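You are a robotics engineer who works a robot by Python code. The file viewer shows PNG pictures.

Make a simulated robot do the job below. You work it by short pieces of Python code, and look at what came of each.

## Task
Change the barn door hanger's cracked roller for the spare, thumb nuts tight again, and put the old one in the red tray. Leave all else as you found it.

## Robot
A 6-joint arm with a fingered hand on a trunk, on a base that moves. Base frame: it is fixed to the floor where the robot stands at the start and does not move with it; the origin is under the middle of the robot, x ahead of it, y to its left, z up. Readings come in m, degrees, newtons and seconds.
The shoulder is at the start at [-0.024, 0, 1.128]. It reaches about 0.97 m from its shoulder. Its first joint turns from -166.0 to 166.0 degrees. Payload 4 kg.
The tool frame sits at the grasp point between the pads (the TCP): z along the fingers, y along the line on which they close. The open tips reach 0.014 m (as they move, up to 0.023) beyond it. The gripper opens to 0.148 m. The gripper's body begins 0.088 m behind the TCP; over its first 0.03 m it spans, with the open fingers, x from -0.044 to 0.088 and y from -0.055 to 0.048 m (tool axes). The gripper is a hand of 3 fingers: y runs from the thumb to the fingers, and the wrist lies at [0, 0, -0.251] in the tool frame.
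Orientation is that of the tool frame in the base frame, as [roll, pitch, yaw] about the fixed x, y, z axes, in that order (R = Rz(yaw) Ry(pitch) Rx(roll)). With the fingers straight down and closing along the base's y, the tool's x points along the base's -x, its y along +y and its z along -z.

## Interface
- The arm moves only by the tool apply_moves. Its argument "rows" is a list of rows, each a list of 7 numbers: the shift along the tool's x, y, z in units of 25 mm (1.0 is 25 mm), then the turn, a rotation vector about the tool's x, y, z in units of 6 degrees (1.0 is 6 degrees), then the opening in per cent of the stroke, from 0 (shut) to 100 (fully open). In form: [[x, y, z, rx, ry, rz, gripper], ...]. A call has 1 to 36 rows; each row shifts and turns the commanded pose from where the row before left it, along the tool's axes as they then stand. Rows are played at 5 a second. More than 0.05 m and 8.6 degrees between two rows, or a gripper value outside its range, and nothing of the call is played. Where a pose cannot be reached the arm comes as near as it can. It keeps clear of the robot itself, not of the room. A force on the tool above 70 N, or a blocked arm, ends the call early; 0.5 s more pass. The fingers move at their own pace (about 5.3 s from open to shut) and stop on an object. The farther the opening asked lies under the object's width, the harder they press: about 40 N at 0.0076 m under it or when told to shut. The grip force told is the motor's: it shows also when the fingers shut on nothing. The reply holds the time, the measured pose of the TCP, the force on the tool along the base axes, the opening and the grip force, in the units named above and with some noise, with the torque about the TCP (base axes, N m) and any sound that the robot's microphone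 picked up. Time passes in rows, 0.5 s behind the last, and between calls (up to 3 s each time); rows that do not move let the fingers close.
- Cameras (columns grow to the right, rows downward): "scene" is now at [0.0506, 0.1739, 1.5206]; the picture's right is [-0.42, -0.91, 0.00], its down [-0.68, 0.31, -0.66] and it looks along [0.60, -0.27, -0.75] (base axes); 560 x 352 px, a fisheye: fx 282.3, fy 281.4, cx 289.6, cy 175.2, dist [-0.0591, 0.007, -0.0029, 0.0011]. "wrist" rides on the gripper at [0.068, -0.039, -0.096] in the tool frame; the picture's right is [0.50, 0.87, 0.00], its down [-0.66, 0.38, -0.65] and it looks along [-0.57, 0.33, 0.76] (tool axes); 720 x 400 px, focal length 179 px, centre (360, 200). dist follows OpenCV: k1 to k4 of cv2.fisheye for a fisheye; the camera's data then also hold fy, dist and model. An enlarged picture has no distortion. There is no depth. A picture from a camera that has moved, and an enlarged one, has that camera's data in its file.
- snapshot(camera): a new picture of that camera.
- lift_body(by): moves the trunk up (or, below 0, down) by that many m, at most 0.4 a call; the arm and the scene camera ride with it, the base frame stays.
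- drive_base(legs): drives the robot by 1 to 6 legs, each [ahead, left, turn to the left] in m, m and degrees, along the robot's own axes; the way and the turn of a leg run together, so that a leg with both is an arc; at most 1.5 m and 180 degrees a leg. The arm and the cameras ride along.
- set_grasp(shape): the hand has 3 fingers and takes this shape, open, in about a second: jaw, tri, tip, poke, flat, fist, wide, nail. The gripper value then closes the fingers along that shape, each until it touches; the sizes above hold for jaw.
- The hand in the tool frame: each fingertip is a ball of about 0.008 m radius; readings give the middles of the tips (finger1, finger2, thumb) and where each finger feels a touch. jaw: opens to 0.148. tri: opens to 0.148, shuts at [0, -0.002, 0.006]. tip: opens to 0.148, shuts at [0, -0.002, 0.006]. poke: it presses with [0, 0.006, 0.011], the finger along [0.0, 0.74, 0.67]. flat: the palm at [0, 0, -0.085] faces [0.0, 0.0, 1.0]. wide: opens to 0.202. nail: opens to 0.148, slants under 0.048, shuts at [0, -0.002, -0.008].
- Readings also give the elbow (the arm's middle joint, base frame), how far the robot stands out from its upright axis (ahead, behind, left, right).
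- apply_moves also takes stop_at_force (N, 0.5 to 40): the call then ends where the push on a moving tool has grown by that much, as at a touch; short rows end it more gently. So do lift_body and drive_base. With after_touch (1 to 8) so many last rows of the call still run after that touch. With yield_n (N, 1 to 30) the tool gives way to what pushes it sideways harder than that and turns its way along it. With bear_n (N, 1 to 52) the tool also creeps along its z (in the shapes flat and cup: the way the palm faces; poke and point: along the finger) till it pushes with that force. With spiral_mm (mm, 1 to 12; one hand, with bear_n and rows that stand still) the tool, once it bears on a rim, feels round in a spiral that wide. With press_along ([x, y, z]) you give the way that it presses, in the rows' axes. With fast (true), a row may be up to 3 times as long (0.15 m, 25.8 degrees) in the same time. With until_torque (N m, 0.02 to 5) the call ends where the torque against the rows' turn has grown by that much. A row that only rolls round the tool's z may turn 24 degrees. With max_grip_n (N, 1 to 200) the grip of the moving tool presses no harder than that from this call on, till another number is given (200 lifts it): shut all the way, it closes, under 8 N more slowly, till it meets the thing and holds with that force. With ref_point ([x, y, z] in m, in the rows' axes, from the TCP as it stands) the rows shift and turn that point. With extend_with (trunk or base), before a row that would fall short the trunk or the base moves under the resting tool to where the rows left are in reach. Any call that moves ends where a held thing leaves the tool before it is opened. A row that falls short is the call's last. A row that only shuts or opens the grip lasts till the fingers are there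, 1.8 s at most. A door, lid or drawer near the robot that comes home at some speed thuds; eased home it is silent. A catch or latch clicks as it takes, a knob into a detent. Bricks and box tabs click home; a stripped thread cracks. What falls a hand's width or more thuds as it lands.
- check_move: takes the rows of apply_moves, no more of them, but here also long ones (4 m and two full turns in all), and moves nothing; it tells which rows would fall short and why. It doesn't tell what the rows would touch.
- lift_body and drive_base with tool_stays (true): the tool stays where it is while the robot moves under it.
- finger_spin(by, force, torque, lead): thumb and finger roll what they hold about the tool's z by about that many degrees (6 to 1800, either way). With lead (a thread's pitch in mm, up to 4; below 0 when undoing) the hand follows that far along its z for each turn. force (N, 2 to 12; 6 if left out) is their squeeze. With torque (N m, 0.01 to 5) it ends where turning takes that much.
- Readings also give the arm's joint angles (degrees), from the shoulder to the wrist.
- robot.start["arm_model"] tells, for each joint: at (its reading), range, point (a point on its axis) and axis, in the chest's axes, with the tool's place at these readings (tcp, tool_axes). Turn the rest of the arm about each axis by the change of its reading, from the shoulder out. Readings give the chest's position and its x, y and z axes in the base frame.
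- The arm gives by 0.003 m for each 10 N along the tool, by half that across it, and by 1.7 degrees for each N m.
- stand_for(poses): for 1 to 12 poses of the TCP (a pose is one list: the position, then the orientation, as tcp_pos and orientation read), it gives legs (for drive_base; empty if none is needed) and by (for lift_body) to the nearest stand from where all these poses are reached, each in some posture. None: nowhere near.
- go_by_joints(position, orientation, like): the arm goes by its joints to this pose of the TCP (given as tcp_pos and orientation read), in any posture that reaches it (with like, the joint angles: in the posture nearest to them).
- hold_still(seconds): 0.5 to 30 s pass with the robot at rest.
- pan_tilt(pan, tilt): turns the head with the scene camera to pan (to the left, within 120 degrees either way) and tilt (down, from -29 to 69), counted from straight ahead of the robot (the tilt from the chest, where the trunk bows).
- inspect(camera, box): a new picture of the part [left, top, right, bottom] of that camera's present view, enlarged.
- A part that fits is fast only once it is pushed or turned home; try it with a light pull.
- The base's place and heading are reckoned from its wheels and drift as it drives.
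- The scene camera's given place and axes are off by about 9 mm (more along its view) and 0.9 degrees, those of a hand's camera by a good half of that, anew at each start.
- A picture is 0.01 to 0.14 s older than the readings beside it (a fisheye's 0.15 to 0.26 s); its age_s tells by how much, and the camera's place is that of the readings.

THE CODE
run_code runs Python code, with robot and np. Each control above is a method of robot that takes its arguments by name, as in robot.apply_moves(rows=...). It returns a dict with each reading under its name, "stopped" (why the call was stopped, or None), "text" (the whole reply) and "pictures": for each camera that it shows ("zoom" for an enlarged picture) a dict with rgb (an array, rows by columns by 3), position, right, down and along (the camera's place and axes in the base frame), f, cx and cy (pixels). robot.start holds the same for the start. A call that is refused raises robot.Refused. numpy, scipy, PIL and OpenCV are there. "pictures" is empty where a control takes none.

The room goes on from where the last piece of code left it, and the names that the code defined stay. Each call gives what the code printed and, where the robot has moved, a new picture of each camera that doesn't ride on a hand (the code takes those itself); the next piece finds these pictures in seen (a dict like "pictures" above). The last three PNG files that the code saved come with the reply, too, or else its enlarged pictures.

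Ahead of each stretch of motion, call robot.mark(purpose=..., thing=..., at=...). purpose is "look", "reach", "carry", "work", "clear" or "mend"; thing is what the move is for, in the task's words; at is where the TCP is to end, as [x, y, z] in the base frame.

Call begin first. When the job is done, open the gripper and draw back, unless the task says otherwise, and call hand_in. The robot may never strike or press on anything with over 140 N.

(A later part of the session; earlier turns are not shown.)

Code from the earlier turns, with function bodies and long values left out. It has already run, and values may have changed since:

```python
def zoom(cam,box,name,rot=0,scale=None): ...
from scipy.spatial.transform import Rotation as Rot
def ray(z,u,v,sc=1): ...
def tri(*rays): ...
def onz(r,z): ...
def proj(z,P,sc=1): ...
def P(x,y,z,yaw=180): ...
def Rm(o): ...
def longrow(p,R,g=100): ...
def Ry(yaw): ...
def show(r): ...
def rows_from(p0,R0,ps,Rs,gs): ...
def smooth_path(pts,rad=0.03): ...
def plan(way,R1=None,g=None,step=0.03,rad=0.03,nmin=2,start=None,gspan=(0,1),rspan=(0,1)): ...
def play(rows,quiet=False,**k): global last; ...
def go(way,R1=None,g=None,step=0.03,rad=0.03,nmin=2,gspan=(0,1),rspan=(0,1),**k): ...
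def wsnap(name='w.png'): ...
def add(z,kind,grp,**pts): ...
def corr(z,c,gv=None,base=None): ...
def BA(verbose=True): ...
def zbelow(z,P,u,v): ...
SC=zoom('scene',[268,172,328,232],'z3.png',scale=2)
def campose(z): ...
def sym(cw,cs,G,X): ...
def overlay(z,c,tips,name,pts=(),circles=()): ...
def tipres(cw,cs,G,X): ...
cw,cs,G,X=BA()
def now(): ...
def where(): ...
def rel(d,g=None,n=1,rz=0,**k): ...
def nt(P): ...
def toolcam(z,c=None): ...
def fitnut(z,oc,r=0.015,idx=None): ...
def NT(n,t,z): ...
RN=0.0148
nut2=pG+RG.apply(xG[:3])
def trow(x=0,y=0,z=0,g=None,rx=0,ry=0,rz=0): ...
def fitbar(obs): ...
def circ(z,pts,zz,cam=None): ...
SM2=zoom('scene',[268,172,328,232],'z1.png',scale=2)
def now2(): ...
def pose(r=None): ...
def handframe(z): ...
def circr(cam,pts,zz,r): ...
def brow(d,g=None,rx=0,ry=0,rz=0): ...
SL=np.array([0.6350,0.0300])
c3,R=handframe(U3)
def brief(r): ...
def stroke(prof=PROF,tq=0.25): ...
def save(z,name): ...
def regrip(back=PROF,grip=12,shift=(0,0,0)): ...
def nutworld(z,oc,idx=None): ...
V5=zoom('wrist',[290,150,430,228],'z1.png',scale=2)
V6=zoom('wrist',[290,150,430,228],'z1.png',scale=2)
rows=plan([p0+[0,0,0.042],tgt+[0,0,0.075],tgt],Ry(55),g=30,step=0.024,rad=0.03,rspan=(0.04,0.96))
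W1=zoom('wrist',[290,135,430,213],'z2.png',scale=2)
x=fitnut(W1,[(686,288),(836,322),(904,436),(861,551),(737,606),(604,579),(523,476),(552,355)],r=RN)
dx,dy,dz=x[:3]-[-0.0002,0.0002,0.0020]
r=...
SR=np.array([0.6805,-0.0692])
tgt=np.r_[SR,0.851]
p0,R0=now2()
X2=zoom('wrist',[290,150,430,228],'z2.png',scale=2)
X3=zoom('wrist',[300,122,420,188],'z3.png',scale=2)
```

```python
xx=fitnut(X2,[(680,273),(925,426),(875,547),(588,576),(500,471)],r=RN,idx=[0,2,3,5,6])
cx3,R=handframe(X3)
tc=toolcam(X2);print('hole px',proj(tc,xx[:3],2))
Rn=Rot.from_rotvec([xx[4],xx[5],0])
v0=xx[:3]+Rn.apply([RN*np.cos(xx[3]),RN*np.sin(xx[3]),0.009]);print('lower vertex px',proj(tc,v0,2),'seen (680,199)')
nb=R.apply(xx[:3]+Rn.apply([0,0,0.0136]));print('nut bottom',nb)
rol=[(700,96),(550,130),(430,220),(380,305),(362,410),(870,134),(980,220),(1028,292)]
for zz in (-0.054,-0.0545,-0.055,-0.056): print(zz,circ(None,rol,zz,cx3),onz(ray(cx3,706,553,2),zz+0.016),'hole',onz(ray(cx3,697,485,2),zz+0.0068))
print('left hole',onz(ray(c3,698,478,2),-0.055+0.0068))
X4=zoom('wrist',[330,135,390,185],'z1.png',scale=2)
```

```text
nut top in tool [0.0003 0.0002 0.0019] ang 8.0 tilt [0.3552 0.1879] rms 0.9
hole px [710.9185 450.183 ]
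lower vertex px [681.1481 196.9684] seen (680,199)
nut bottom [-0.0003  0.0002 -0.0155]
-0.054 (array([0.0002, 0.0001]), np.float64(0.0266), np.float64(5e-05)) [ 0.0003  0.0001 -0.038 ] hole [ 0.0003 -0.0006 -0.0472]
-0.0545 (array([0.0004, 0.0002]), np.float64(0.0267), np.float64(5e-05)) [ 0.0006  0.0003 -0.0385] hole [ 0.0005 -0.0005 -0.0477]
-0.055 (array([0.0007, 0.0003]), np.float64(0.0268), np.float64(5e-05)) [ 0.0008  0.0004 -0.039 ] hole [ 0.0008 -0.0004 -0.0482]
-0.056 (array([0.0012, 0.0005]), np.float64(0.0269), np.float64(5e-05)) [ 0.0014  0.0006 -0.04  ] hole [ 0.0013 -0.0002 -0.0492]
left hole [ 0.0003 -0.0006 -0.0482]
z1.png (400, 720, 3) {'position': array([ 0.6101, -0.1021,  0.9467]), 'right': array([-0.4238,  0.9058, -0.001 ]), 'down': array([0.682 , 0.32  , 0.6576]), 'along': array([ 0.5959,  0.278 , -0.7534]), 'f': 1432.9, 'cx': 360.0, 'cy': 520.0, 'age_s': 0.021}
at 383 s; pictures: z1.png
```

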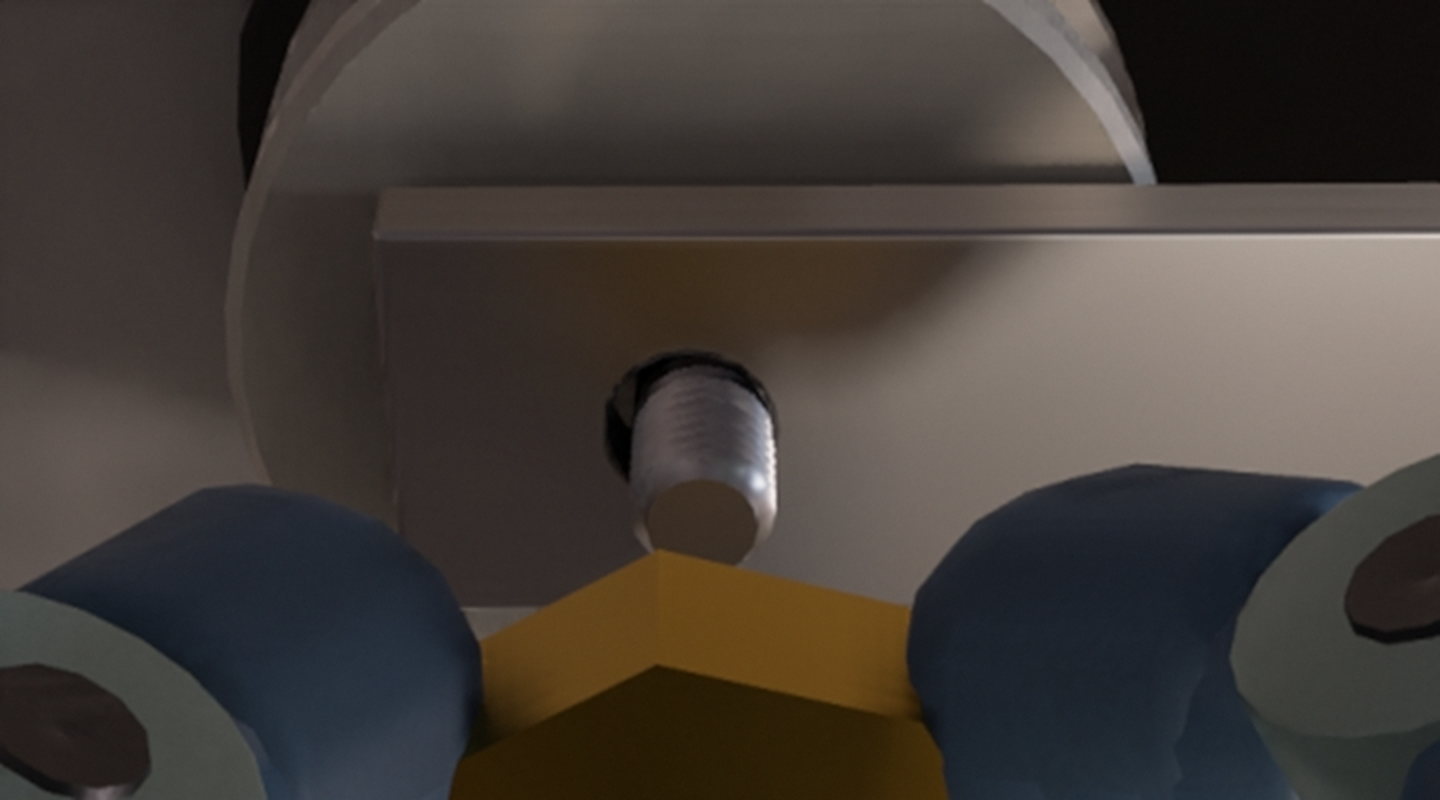

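```python
rows=[brow([0.0005,-0.0001,-0.004])]+[brow([0,0,-0.005])]*3+[brow([0,0,-0.0015])]*2+[brow([0,0,-0.0012])]*7
r=play(rows,stop_at_force=3.0)
where()
X5=zoom('wrist',[290,150,430,228],'z1.png',scale=2)
X6=zoom('wrist',[300,135,420,201],'z2.png',scale=2)
```

```text
time: 385.9
tcp_pos: [0.6812, -0.0689, 0.8244]
orientation: [180.0, 0.3, 174.9]
wrist_force: [0.6, 0.0, -0.4]
wrist_torque: [0.0, 0.01, -0.04]
grip_width: 0.0246
grasp_force: 9.8
fingertips: [[0.0174, 0.0093, 0.0063], [-0.0172, 0.0109, 0.0043], [-0.0007, -0.0199, 0.0061]]
touch: [[0.013, 0.0066, 0.0055], [-0.0114, 0.0091, 0.0059], [0.0005, -0.0138, 0.0059]]
joint angles: [13.5, 48.8, 0.0, 81.9, 2.7, 41.9, -100.5]
joints allow a turn about the tool's z of: [270.0, -70.0]
stopped in row 13: the force on the tool changed by as much as was asked; the commanded pose now lies on the row's line, as far along as the tool got
--
campose [ 0.6825 -0.0687  0.8248] [179.964    0.4039 174.982 ]
z1.png (400, 720, 3) {'position': array([ 0.6106, -0.1019,  0.9203]), 'right': array([-0.4223,  0.9064, -0.003 ]), 'down': array([0.6822, 0.32  , 0.6573]), 'along': array([ 0.5968,  0.2756, -0.7536]), 'f': 918.5, 'cx': 360.0, 'cy': 256.4, 'age_s': 0.021}
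z2.png (400, 720, 3) {'position': array([ 0.6106, -0.1019,  0.9203]), 'right': array([-0.4223,  0.9064, -0.003 ]), 'down': array([0.6822, 0.32  , 0.6573]), 'along': array([ 0.5968,  0.2756, -0.7536]), 'f': 1074.6, 'cx': 360.0, 'cy': 392.0, 'age_s': 0.021}
at 386 s; pictures: scene, z1.png, z2.png
```

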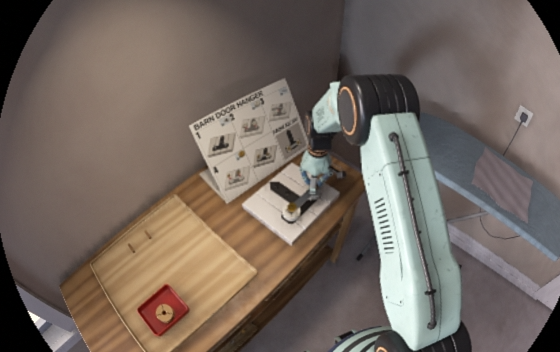

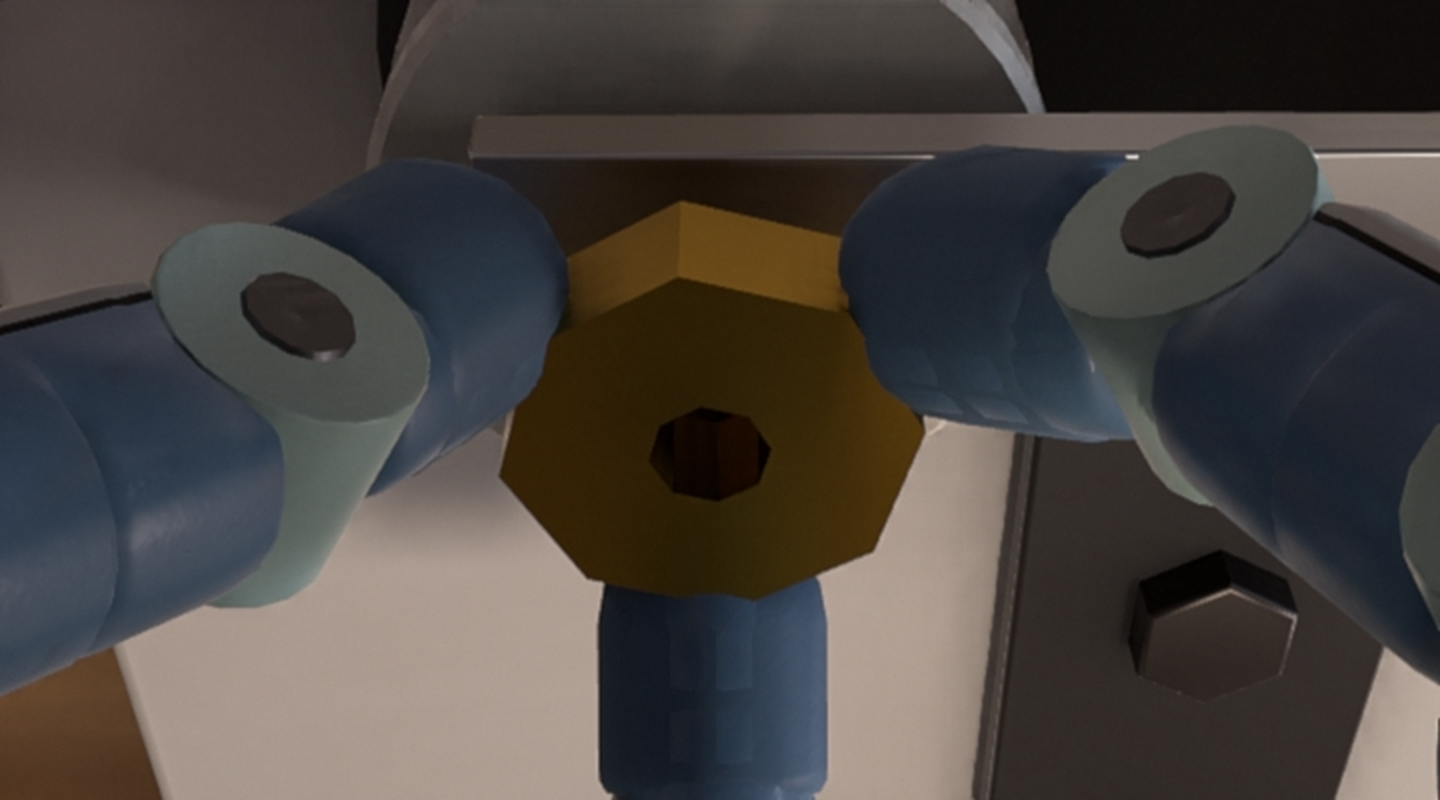

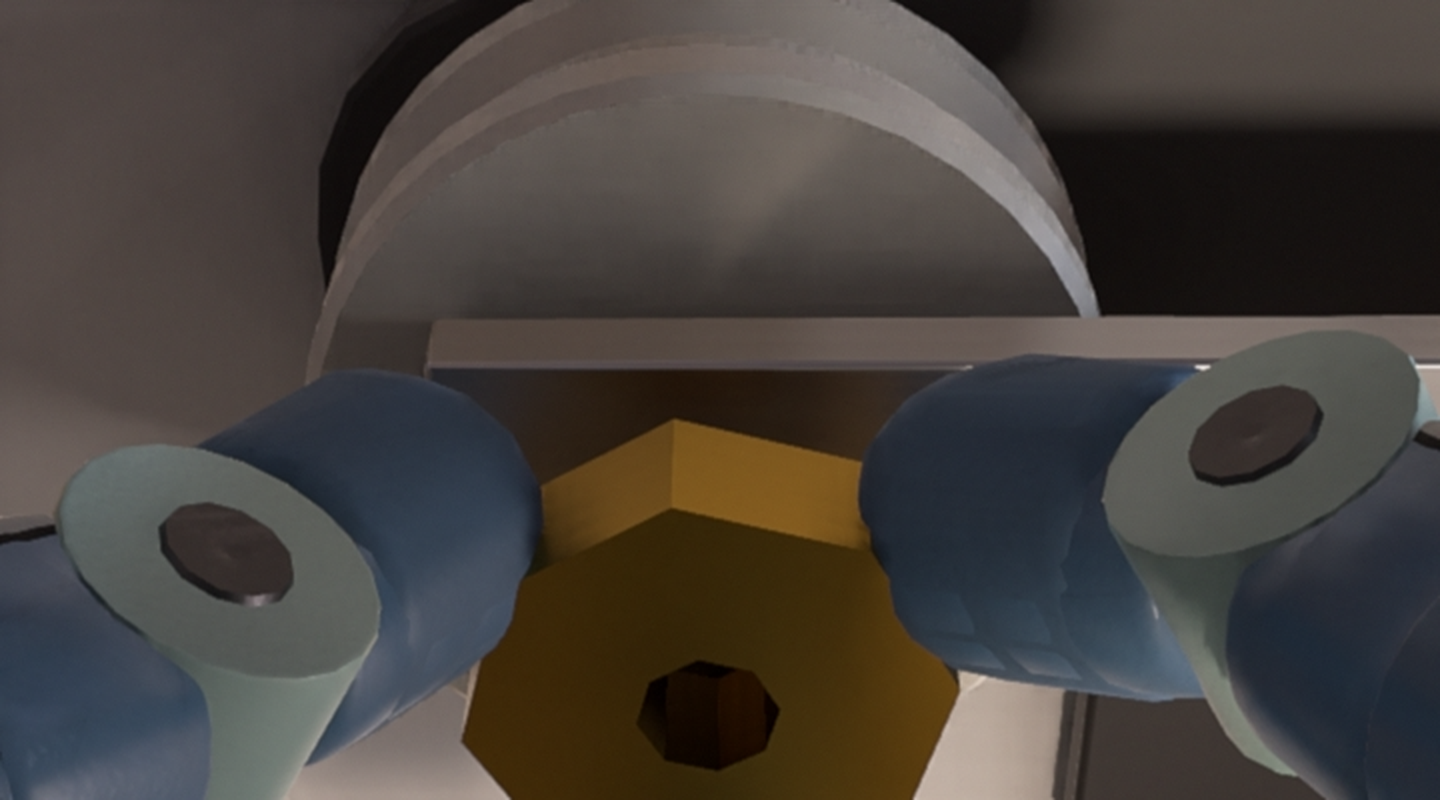

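```python
robot.mark(purpose='work',thing='right thumb nut',at=[0.6812,-0.069,0.819])
r=play([trow(rz=a,g=0) for a in [10,15]+[20]*11+[10]],bear_n=3,until_torque=0.25)
Y1=zoom('wrist',[290,150,430,228],'z1.png',scale=2)
if not r['stopped']:
    r,z=regrip(shift=(0,0,0.0007));save(z,'z2.png')
    if not r['stopped']: r=stroke()
    Y2=zoom('wrist',[290,150,430,228],'z3.png',scale=2)
```

```text
time: 389.1
tcp_pos: [0.6816, -0.0693, 0.8234]
orientation: [-179.8, 0.1, -79.9]
wrist_force: [-1.7, 1.8, 3.1]
wrist_torque: [-0.03, 0.04, 0.01]
grip_width: 0.0239
grasp_force: 12.0
fingertips: [[0.0174, 0.0093, 0.0063], [-0.0172, 0.0109, 0.0043], [0.0001, -0.0199, 0.0068]]
touch: [[0.0124, 0.0067, 0.0054], [-0.012, 0.0091, 0.0049], [0.0017, -0.0142, 0.0045]]
joint angles: [13.5, 49.0, 0.0, 81.5, 2.9, 42.1, 154.3]
joints allow a turn about the tool's z of: [10.0, -320.0]
--
z1.png (400, 720, 3) {'position': array([ 0.7313, -0.1287,  0.9199]), 'right': array([-0.7644, -0.6447, -0.005 ]), 'down': array([-0.4903,  0.5763,  0.6539]), 'along': array([-0.4186,  0.5023, -0.7566]), 'f': 918.5, 'cx': 360.0, 'cy': 256.4, 'age_s': 0.02}
393.8 [0.6817, -0.0696, 0.8228] [179.7, 0.2, -124.8] F [0.8, -0.3, -0.1] T [-0.01, -0.01, -0.03] w 0.0412 0.0 j7 -161.0 None []
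395.1 [0.6822, -0.0698, 0.8227] [179.7, 0.2, -125.1] F [1.6, -0.3, 0.6] T [0.0, -0.03, 0.0] w 0.0234 8.6 j7 -160.7 None []
398.5 [0.6827, -0.0692, 0.8217] [-179.7, 0.2, -79.8] F [1.0, 3.5, -0.5] T [-0.02, -0.01, 0.03] w 0.0245 12.1 j7 153.9 None []
z3.png (400, 720, 3) {'position': array([ 0.7315, -0.1292,  0.9178]), 'right': array([-0.764 , -0.6452, -0.0053]), 'down': array([-0.489 ,  0.5736,  0.6572]), 'along': array([-0.421 ,  0.5046, -0.7538]), 'f': 918.5, 'cx': 360.0, 'cy': 256.4, 'age_s': 0.019}
at 398 s; pictures: scene, z1.png, z2.png, z3.png
```

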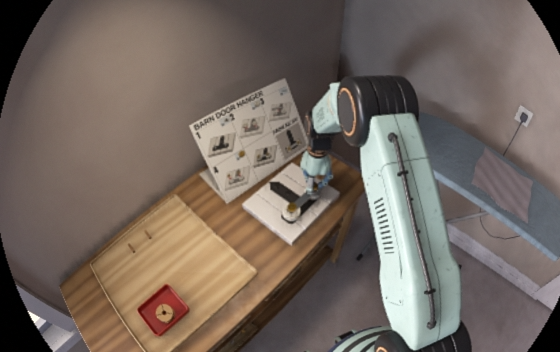

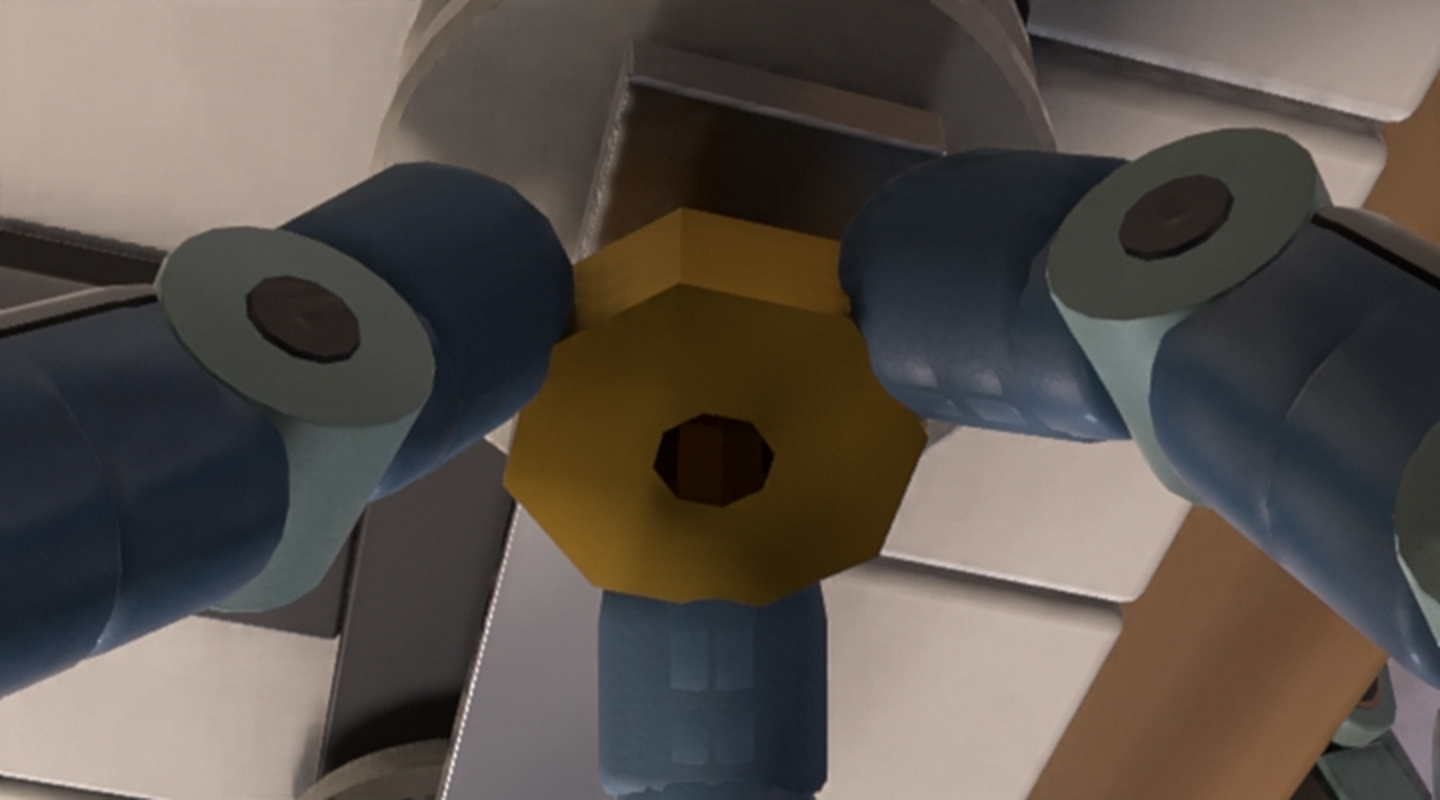

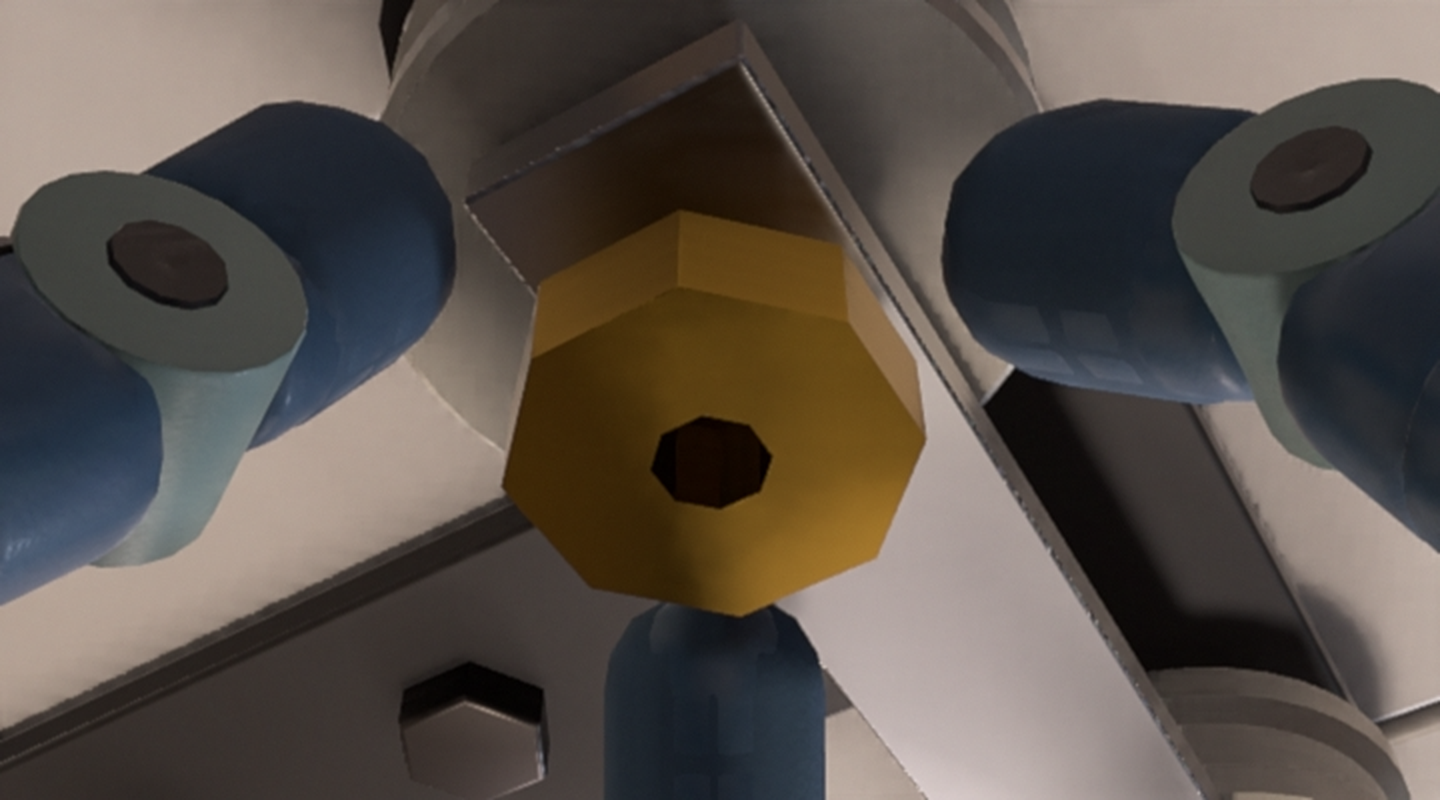

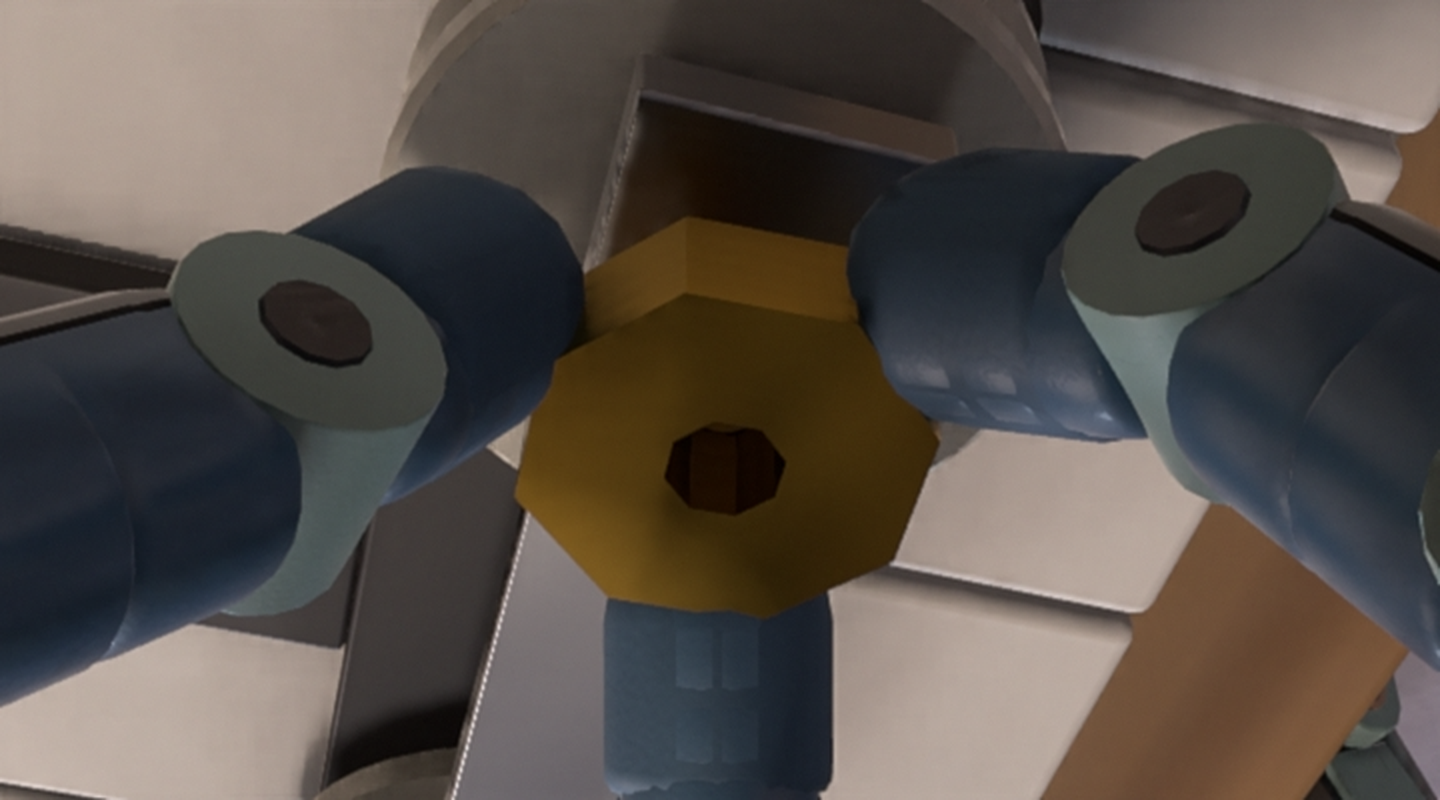

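```python
for i,sh in enumerate([(0.0002,0.0004,0.0005),(0,0,0)]):
    r,z=regrip(shift=sh)
    if r['stopped']: break
    r=stroke()
    Y3=zoom('wrist',[290,150,430,228],f'z{i+1}.png',scale=2)
    if r['stopped']: break
```

```text
402.9 [0.6822, -0.0674, 0.8238] [179.9, 0.3, -124.5] F [-0.1, -0.2, 0.1] T [0.01, -0.04, -0.02] w 0.0415 0.0 j7 -161.2 None []
404.6 [0.6827, -0.0677, 0.8238] [-179.9, 0.3, -124.8] F [2.3, -0.4, 0.2] T [-0.01, -0.01, 0.05] w 0.0243 8.0 j7 -161.0 None []
408.1 [0.6817, -0.0667, 0.8213] [-180.0, 0.3, -79.9] F [0.4, 2.0, 0.6] T [0.03, -0.04, 0.05] w 0.0246 11.9 j7 154.3 None []
z1.png (400, 720, 3) {'position': array([ 0.7324, -0.1286,  0.9158]), 'right': array([-0.7649, -0.6442, -0.0009]), 'down': array([-0.486 ,  0.5761,  0.6572]), 'along': array([-0.4228,  0.5031, -0.7538]), 'f': 918.5, 'cx': 360.0, 'cy': 256.4, 'age_s': 0.034}
412.5 [0.6823, -0.0695, 0.8212] [-179.8, 0.3, -124.7] F [0.6, 0.2, -0.1] T [0.02, -0.03, 0.01] w 0.0426 0.0 j7 -161.0 None []
414.1 [0.6825, -0.0694, 0.8202] [-179.7, 0.3, -124.9] F [-0.3, 0.7, -0.5] T [0.02, 0.06, -0.03] w 0.0246 8.5 j7 -160.8 None []
417.6 [0.6807, -0.0694, 0.8199] [180.0, 0.2, -79.7] F [-0.1, 1.4, -0.3] T [0.03, 0.06, 0.01] w 0.0249 8.2 j7 154.3 None []
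z2.png (400, 720, 3) {'position': array([ 0.7326, -0.127 ,  0.9155]), 'right': array([-0.7636, -0.6457, -0.0003]), 'down': array([-0.4877,  0.5764,  0.6557]), 'along': array([-0.4233,  0.5009, -0.755 ]), 'f': 918.5, 'cx': 360.0, 'cy': 256.4, 'age_s': 0.016}
at 418 s; pictures: scene, z1.png, z2.png
```

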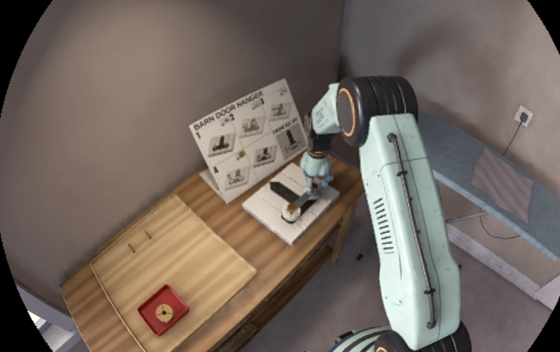

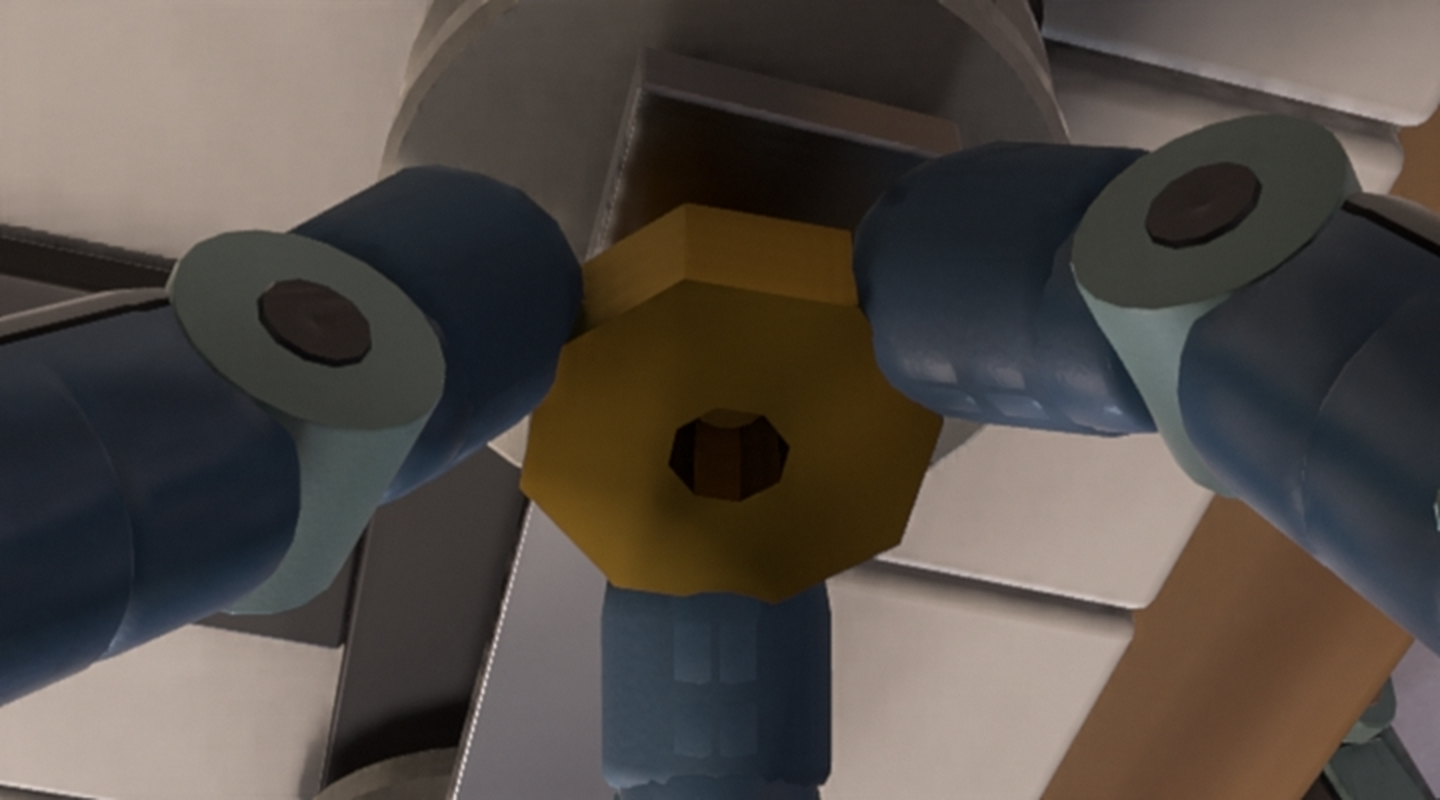

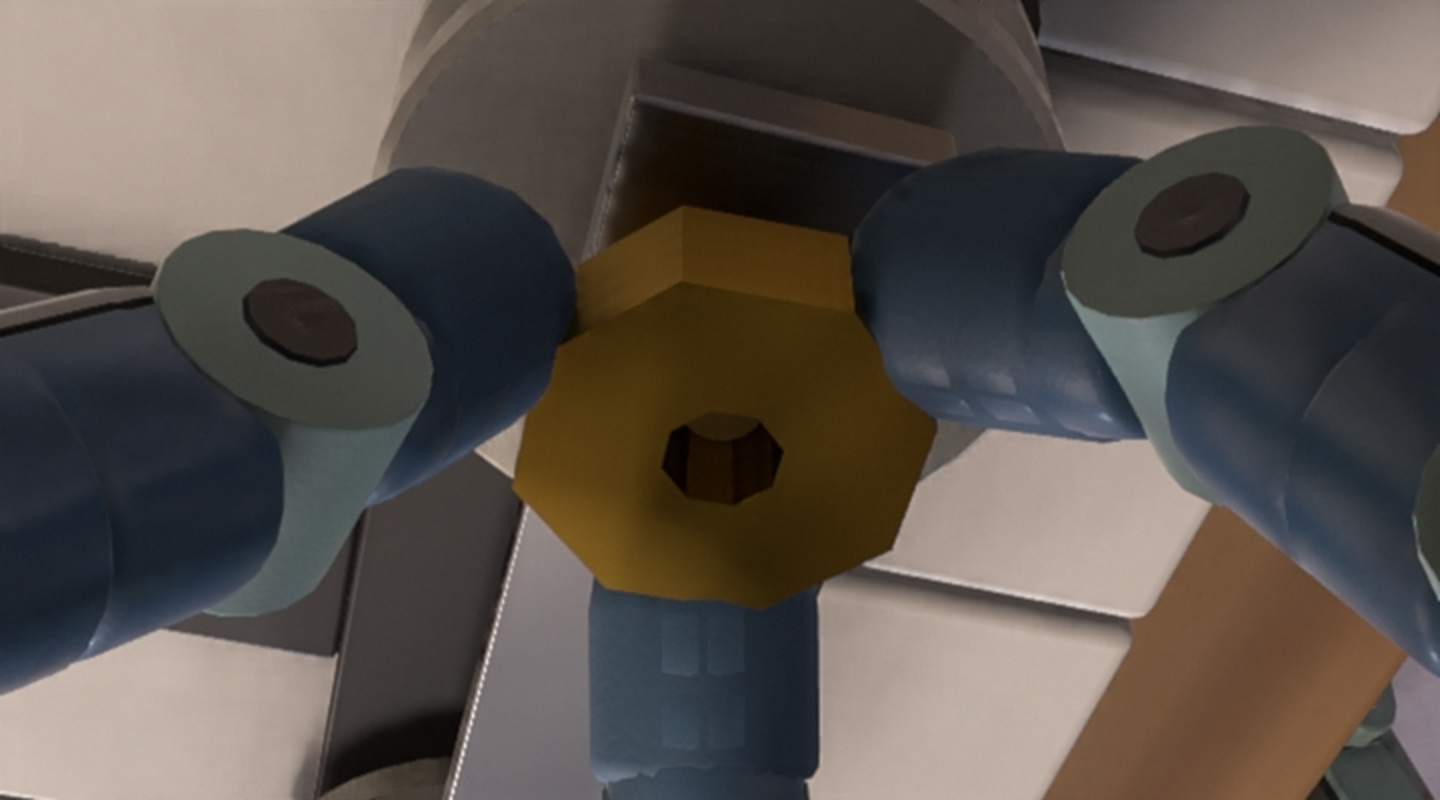

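```python
r,z=regrip(grip=28,shift=(0,0.0002,0.0002))
if not r['stopped']:
    r=stroke([9,18]+[24]*7+[18,12]+[8]*5+[3]*20,tq=0.43)
    show(r)
Y4=zoom('wrist',[290,150,430,228],'z1.png',scale=2)
```

```text
422.0 [0.6805, -0.0699, 0.8199] [-180.0, 0.1, -124.7] F [-0.4, 0.0, -0.5] T [0.01, 0.01, -0.03] w 0.0404 0.1 j7 -160.8 None []
423.4 [0.6821, -0.0677, 0.82] [-180.0, 0.1, -124.8] F [2.1, -0.3, 0.1] T [-0.03, 0.02, 0.05] w 0.023 28.6 j7 -160.6 None []
428.1 [0.6818, -0.0669, 0.8247] [-179.9, -0.2, -35.3] F [-0.6, 2.5, 7.6] T [0.0, -0.08, 0.05] w 0.0001 28.0 j7 110.0 stopped in row 18: the held thing left the tool; the commanded pose is now the measured one []
time: 428.1
tcp_pos: [0.6818, -0.0669, 0.8247]
orientation: [-179.9, -0.2, -35.3]
wrist_force: [-0.6, 2.5, 7.6]
wrist_torque: [0.0, -0.08, 0.05]
grip_width: 0.0001
grasp_force: 28.0
fingertips: [[0.008, -0.0129, 0.0035], [0.0128, 0.0081, -0.0031], [-0.0002, 0.0049, 0.0017]]
joint angles: [13.3, 48.9, 0.0, 81.6, 2.6, 42.0, 110.0]
joints allow a turn about the tool's z of: [60.0, -280.0]
stopped in row 18: the held thing left the tool; the commanded pose is now the measured one
--
z1.png (400, 720, 3) {'position': array([ 0.7587, -0.0748,  0.9207]), 'right': array([-0.0892, -0.996 ,  0.0011]), 'down': array([-0.7559,  0.0684,  0.6511]), 'along': array([-0.6486,  0.0572, -0.759 ]), 'f': 918.5, 'cx': 360.0, 'cy': 256.4, 'age_s': 0.018}
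at 428 s; pictures: scene, z1.png
```

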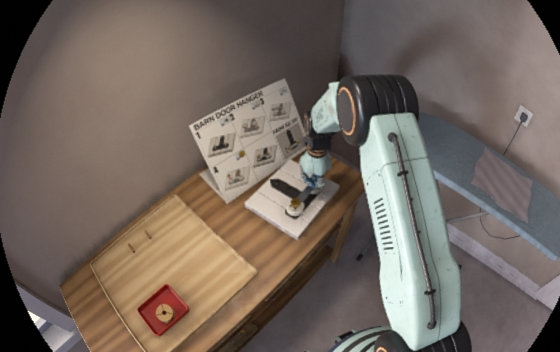

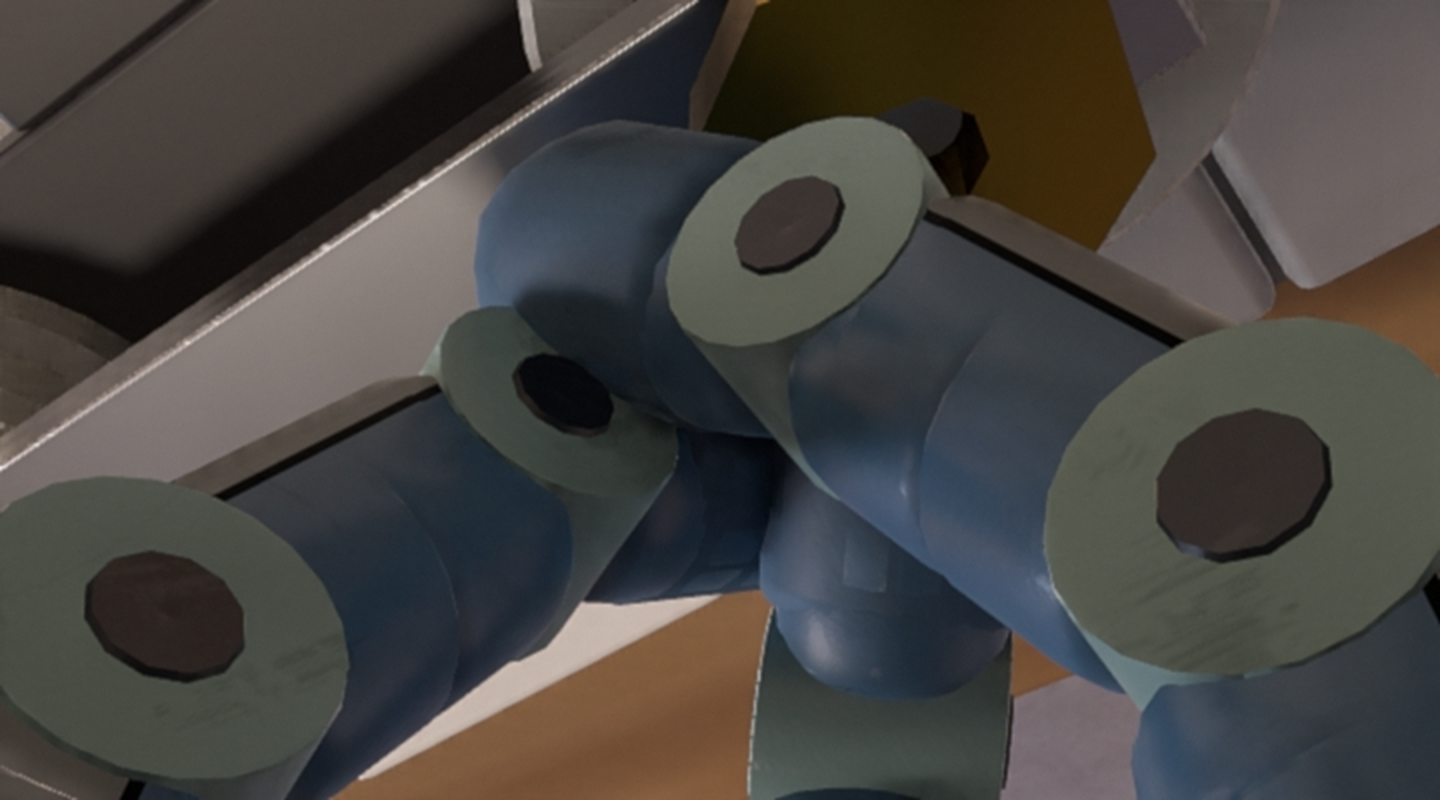

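```python
SZ=zoom('scene',[268,172,328,232],'z1.png',scale=2)
SZ2=zoom('scene',[230,145,350,255],'z2.png',scale=2)
Z1=zoom('wrist',[180,60,540,260],'z3.png',scale=2)
```

```text
z1.png (560, 560, 3) {'position': array([0.1788, 0.2444, 1.5206]), 'right': array([-0.4182, -0.9084,  0.    ]), 'down': array([-0.684 ,  0.3149, -0.658 ]), 'along': array([ 0.5977, -0.2751, -0.753 ]), 'f': 2089.1, 'cx': 215.7, 'cy': 76.2, 'age_s': 0.223}
z2.png (560, 560, 3) {'position': array([0.1788, 0.2444, 1.5206]), 'right': array([-0.4182, -0.9084,  0.    ]), 'down': array([-0.684 ,  0.3149, -0.658 ]), 'along': array([ 0.5977, -0.2751, -0.753 ]), 'f': 1251.6, 'cx': 278.0, 'cy': 161.5, 'age_s': 0.232}
z3.png (400, 720, 3) {'position': array([ 0.7588, -0.0751,  0.9208]), 'right': array([-0.0897, -0.996 ,  0.0008]), 'down': array([-0.756 ,  0.0686,  0.651 ]), 'along': array([-0.6484,  0.0577, -0.7591]), 'f': 358.2, 'cx': 360.0, 'cy': 280.0, 'age_s': 0.048}
at 432 s; pictures: z1.png, z2.png, z3.png
```

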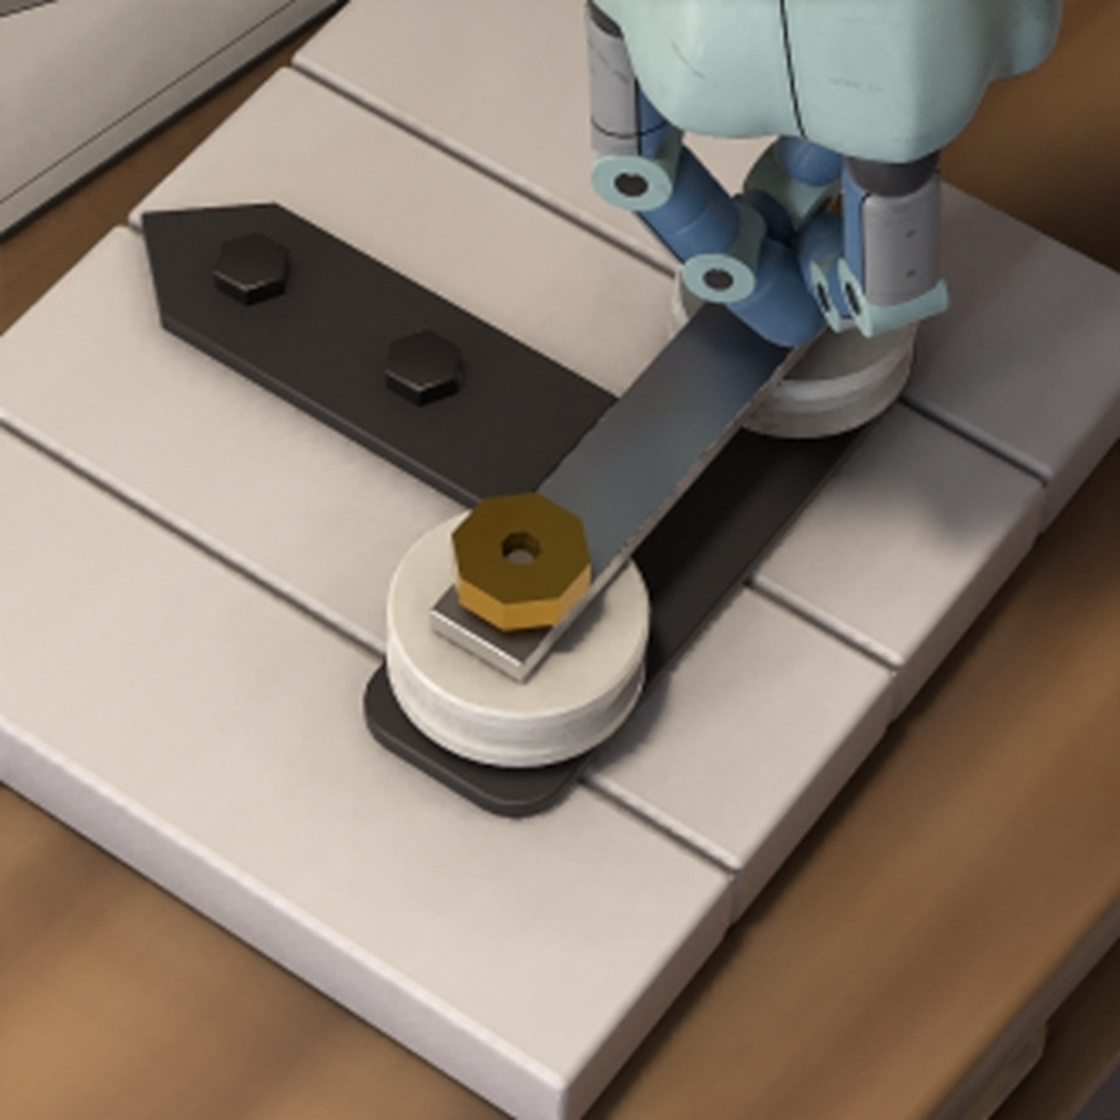

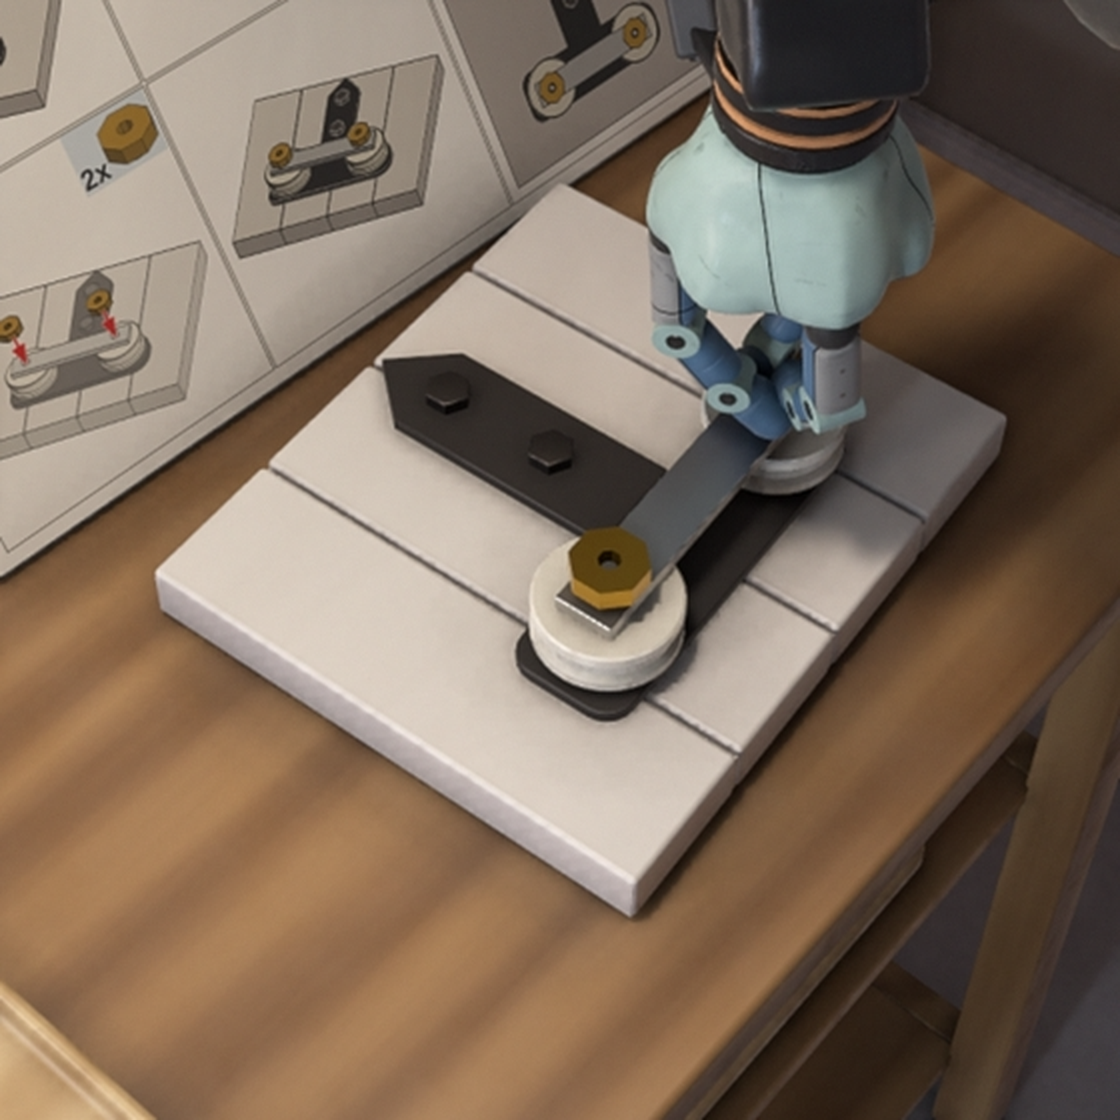

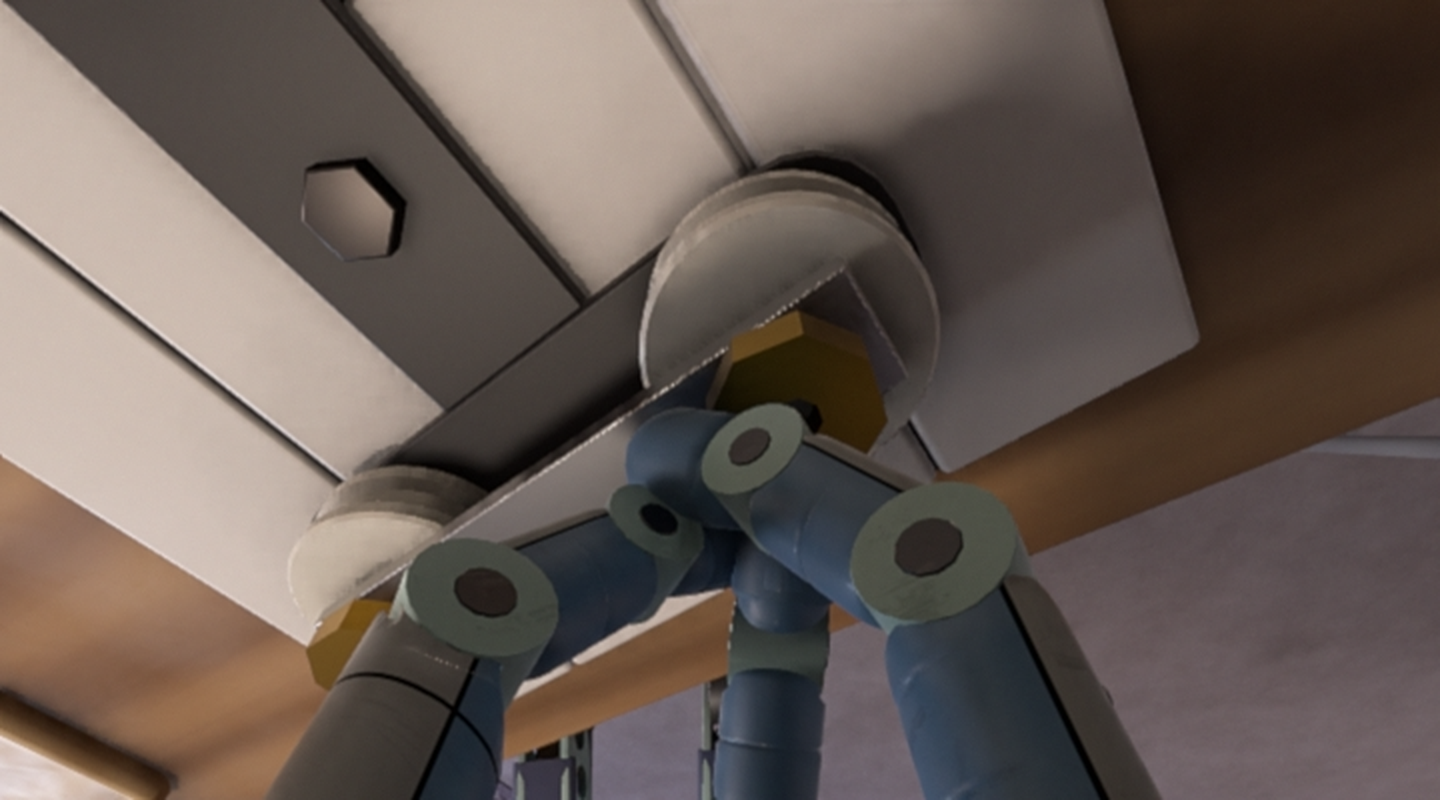

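```python
cz=corr(Z1,cw);cy4=corr(Y4,cw)
nRn=onz(ray(cy4,927,152,2),0.8175);print('right nut',nRn)
print('roller',circ(None,[(800,200),(680,255),(648,350),(900,243),(935,330),(920,405)],0.796,cz))
dS=onz(ray(corr(SZ,cs),521,548,2),0.816)-onz(ray(corr(SC,cs),467,623,2),0.816);print('left nut moved',dS)
nLn=np.r_[SL,0]+dS;print('bar heading',np.degrees(np.arctan2(*(nLn-nRn)[[1,0]])))
print('bolt moved',onz(ray(corr(SZ,cs),423,362,2),0.775)-onz(ray(corr(SM2,cs),404,422,2),0.775))
tgt=np.array([nRn[0],nRn[1],0.838])
robot.mark(purpose='mend',thing='right thumb nut',at=[nRn[0],nRn[1],0.819])
p0,R0=now2()
go([p0+[0,0,0.018],tgt+[0,0,0.004],tgt],Ry(25),g=30,step=0.01,rad=0.008,rspan=(0.2,1),gspan=(0.1,0.6),max_grip_n=18)
where()
AA1=zoom('wrist',[290,135,430,213],'z1.png',scale=2)
AA2=zoom('wrist',[180,60,540,260],'z2.png',scale=2)
```

```text
right nut [ 0.6995 -0.0841  0.8175]
roller (array([ 0.7001, -0.0844]), np.float64(0.027), np.float64(0.00044))
left nut moved [ 0.0127 -0.0182  0.    ]
bar heading 118.38023119900302
bolt moved [ 0.0141 -0.0112  0.    ]
time: 434.9
tcp_pos: [0.6997, -0.0848, 0.8333]
orientation: [-179.8, 0.0, 24.7]
wrist_force: [-0.3, -0.1, 0.4]
wrist_torque: [-0.01, 0.02, 0.01]
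grip_width: 0.0441
grasp_force: 0.0
fingertips: [[0.0262, 0.0153, 0.0059], [-0.0256, 0.0154, 0.0058], [0.0006, -0.03, 0.0062]]
joint angles: [14.6, 50.8, 0.0, 75.2, 2.7, 47.1, 49.0]
joints allow a turn about the tool's z of: [120.0, -220.0]
--
campose [ 0.6999 -0.0857  0.8348] [-179.8437    0.1635   24.6395]
z1.png (400, 720, 3) {'position': array([ 0.7457, -0.0218,  0.9307]), 'right': array([ 0.8155, -0.5787, -0.0038]), 'down': array([-0.4361, -0.6188,  0.6534]), 'along': array([-0.3804, -0.5311, -0.7571]), 'f': 918.5, 'cx': 360.0, 'cy': 333.3, 'age_s': 0.048}
z2.png (400, 720, 3) {'position': array([ 0.7457, -0.0218,  0.9307]), 'right': array([ 0.8155, -0.5787, -0.0038]), 'down': array([-0.4361, -0.6188,  0.6534]), 'along': array([-0.3804, -0.5311, -0.7571]), 'f': 358.2, 'cx': 360.0, 'cy': 280.0, 'age_s': 0.048}
at 435 s; pictures: scene, z1.png, z2.png
```

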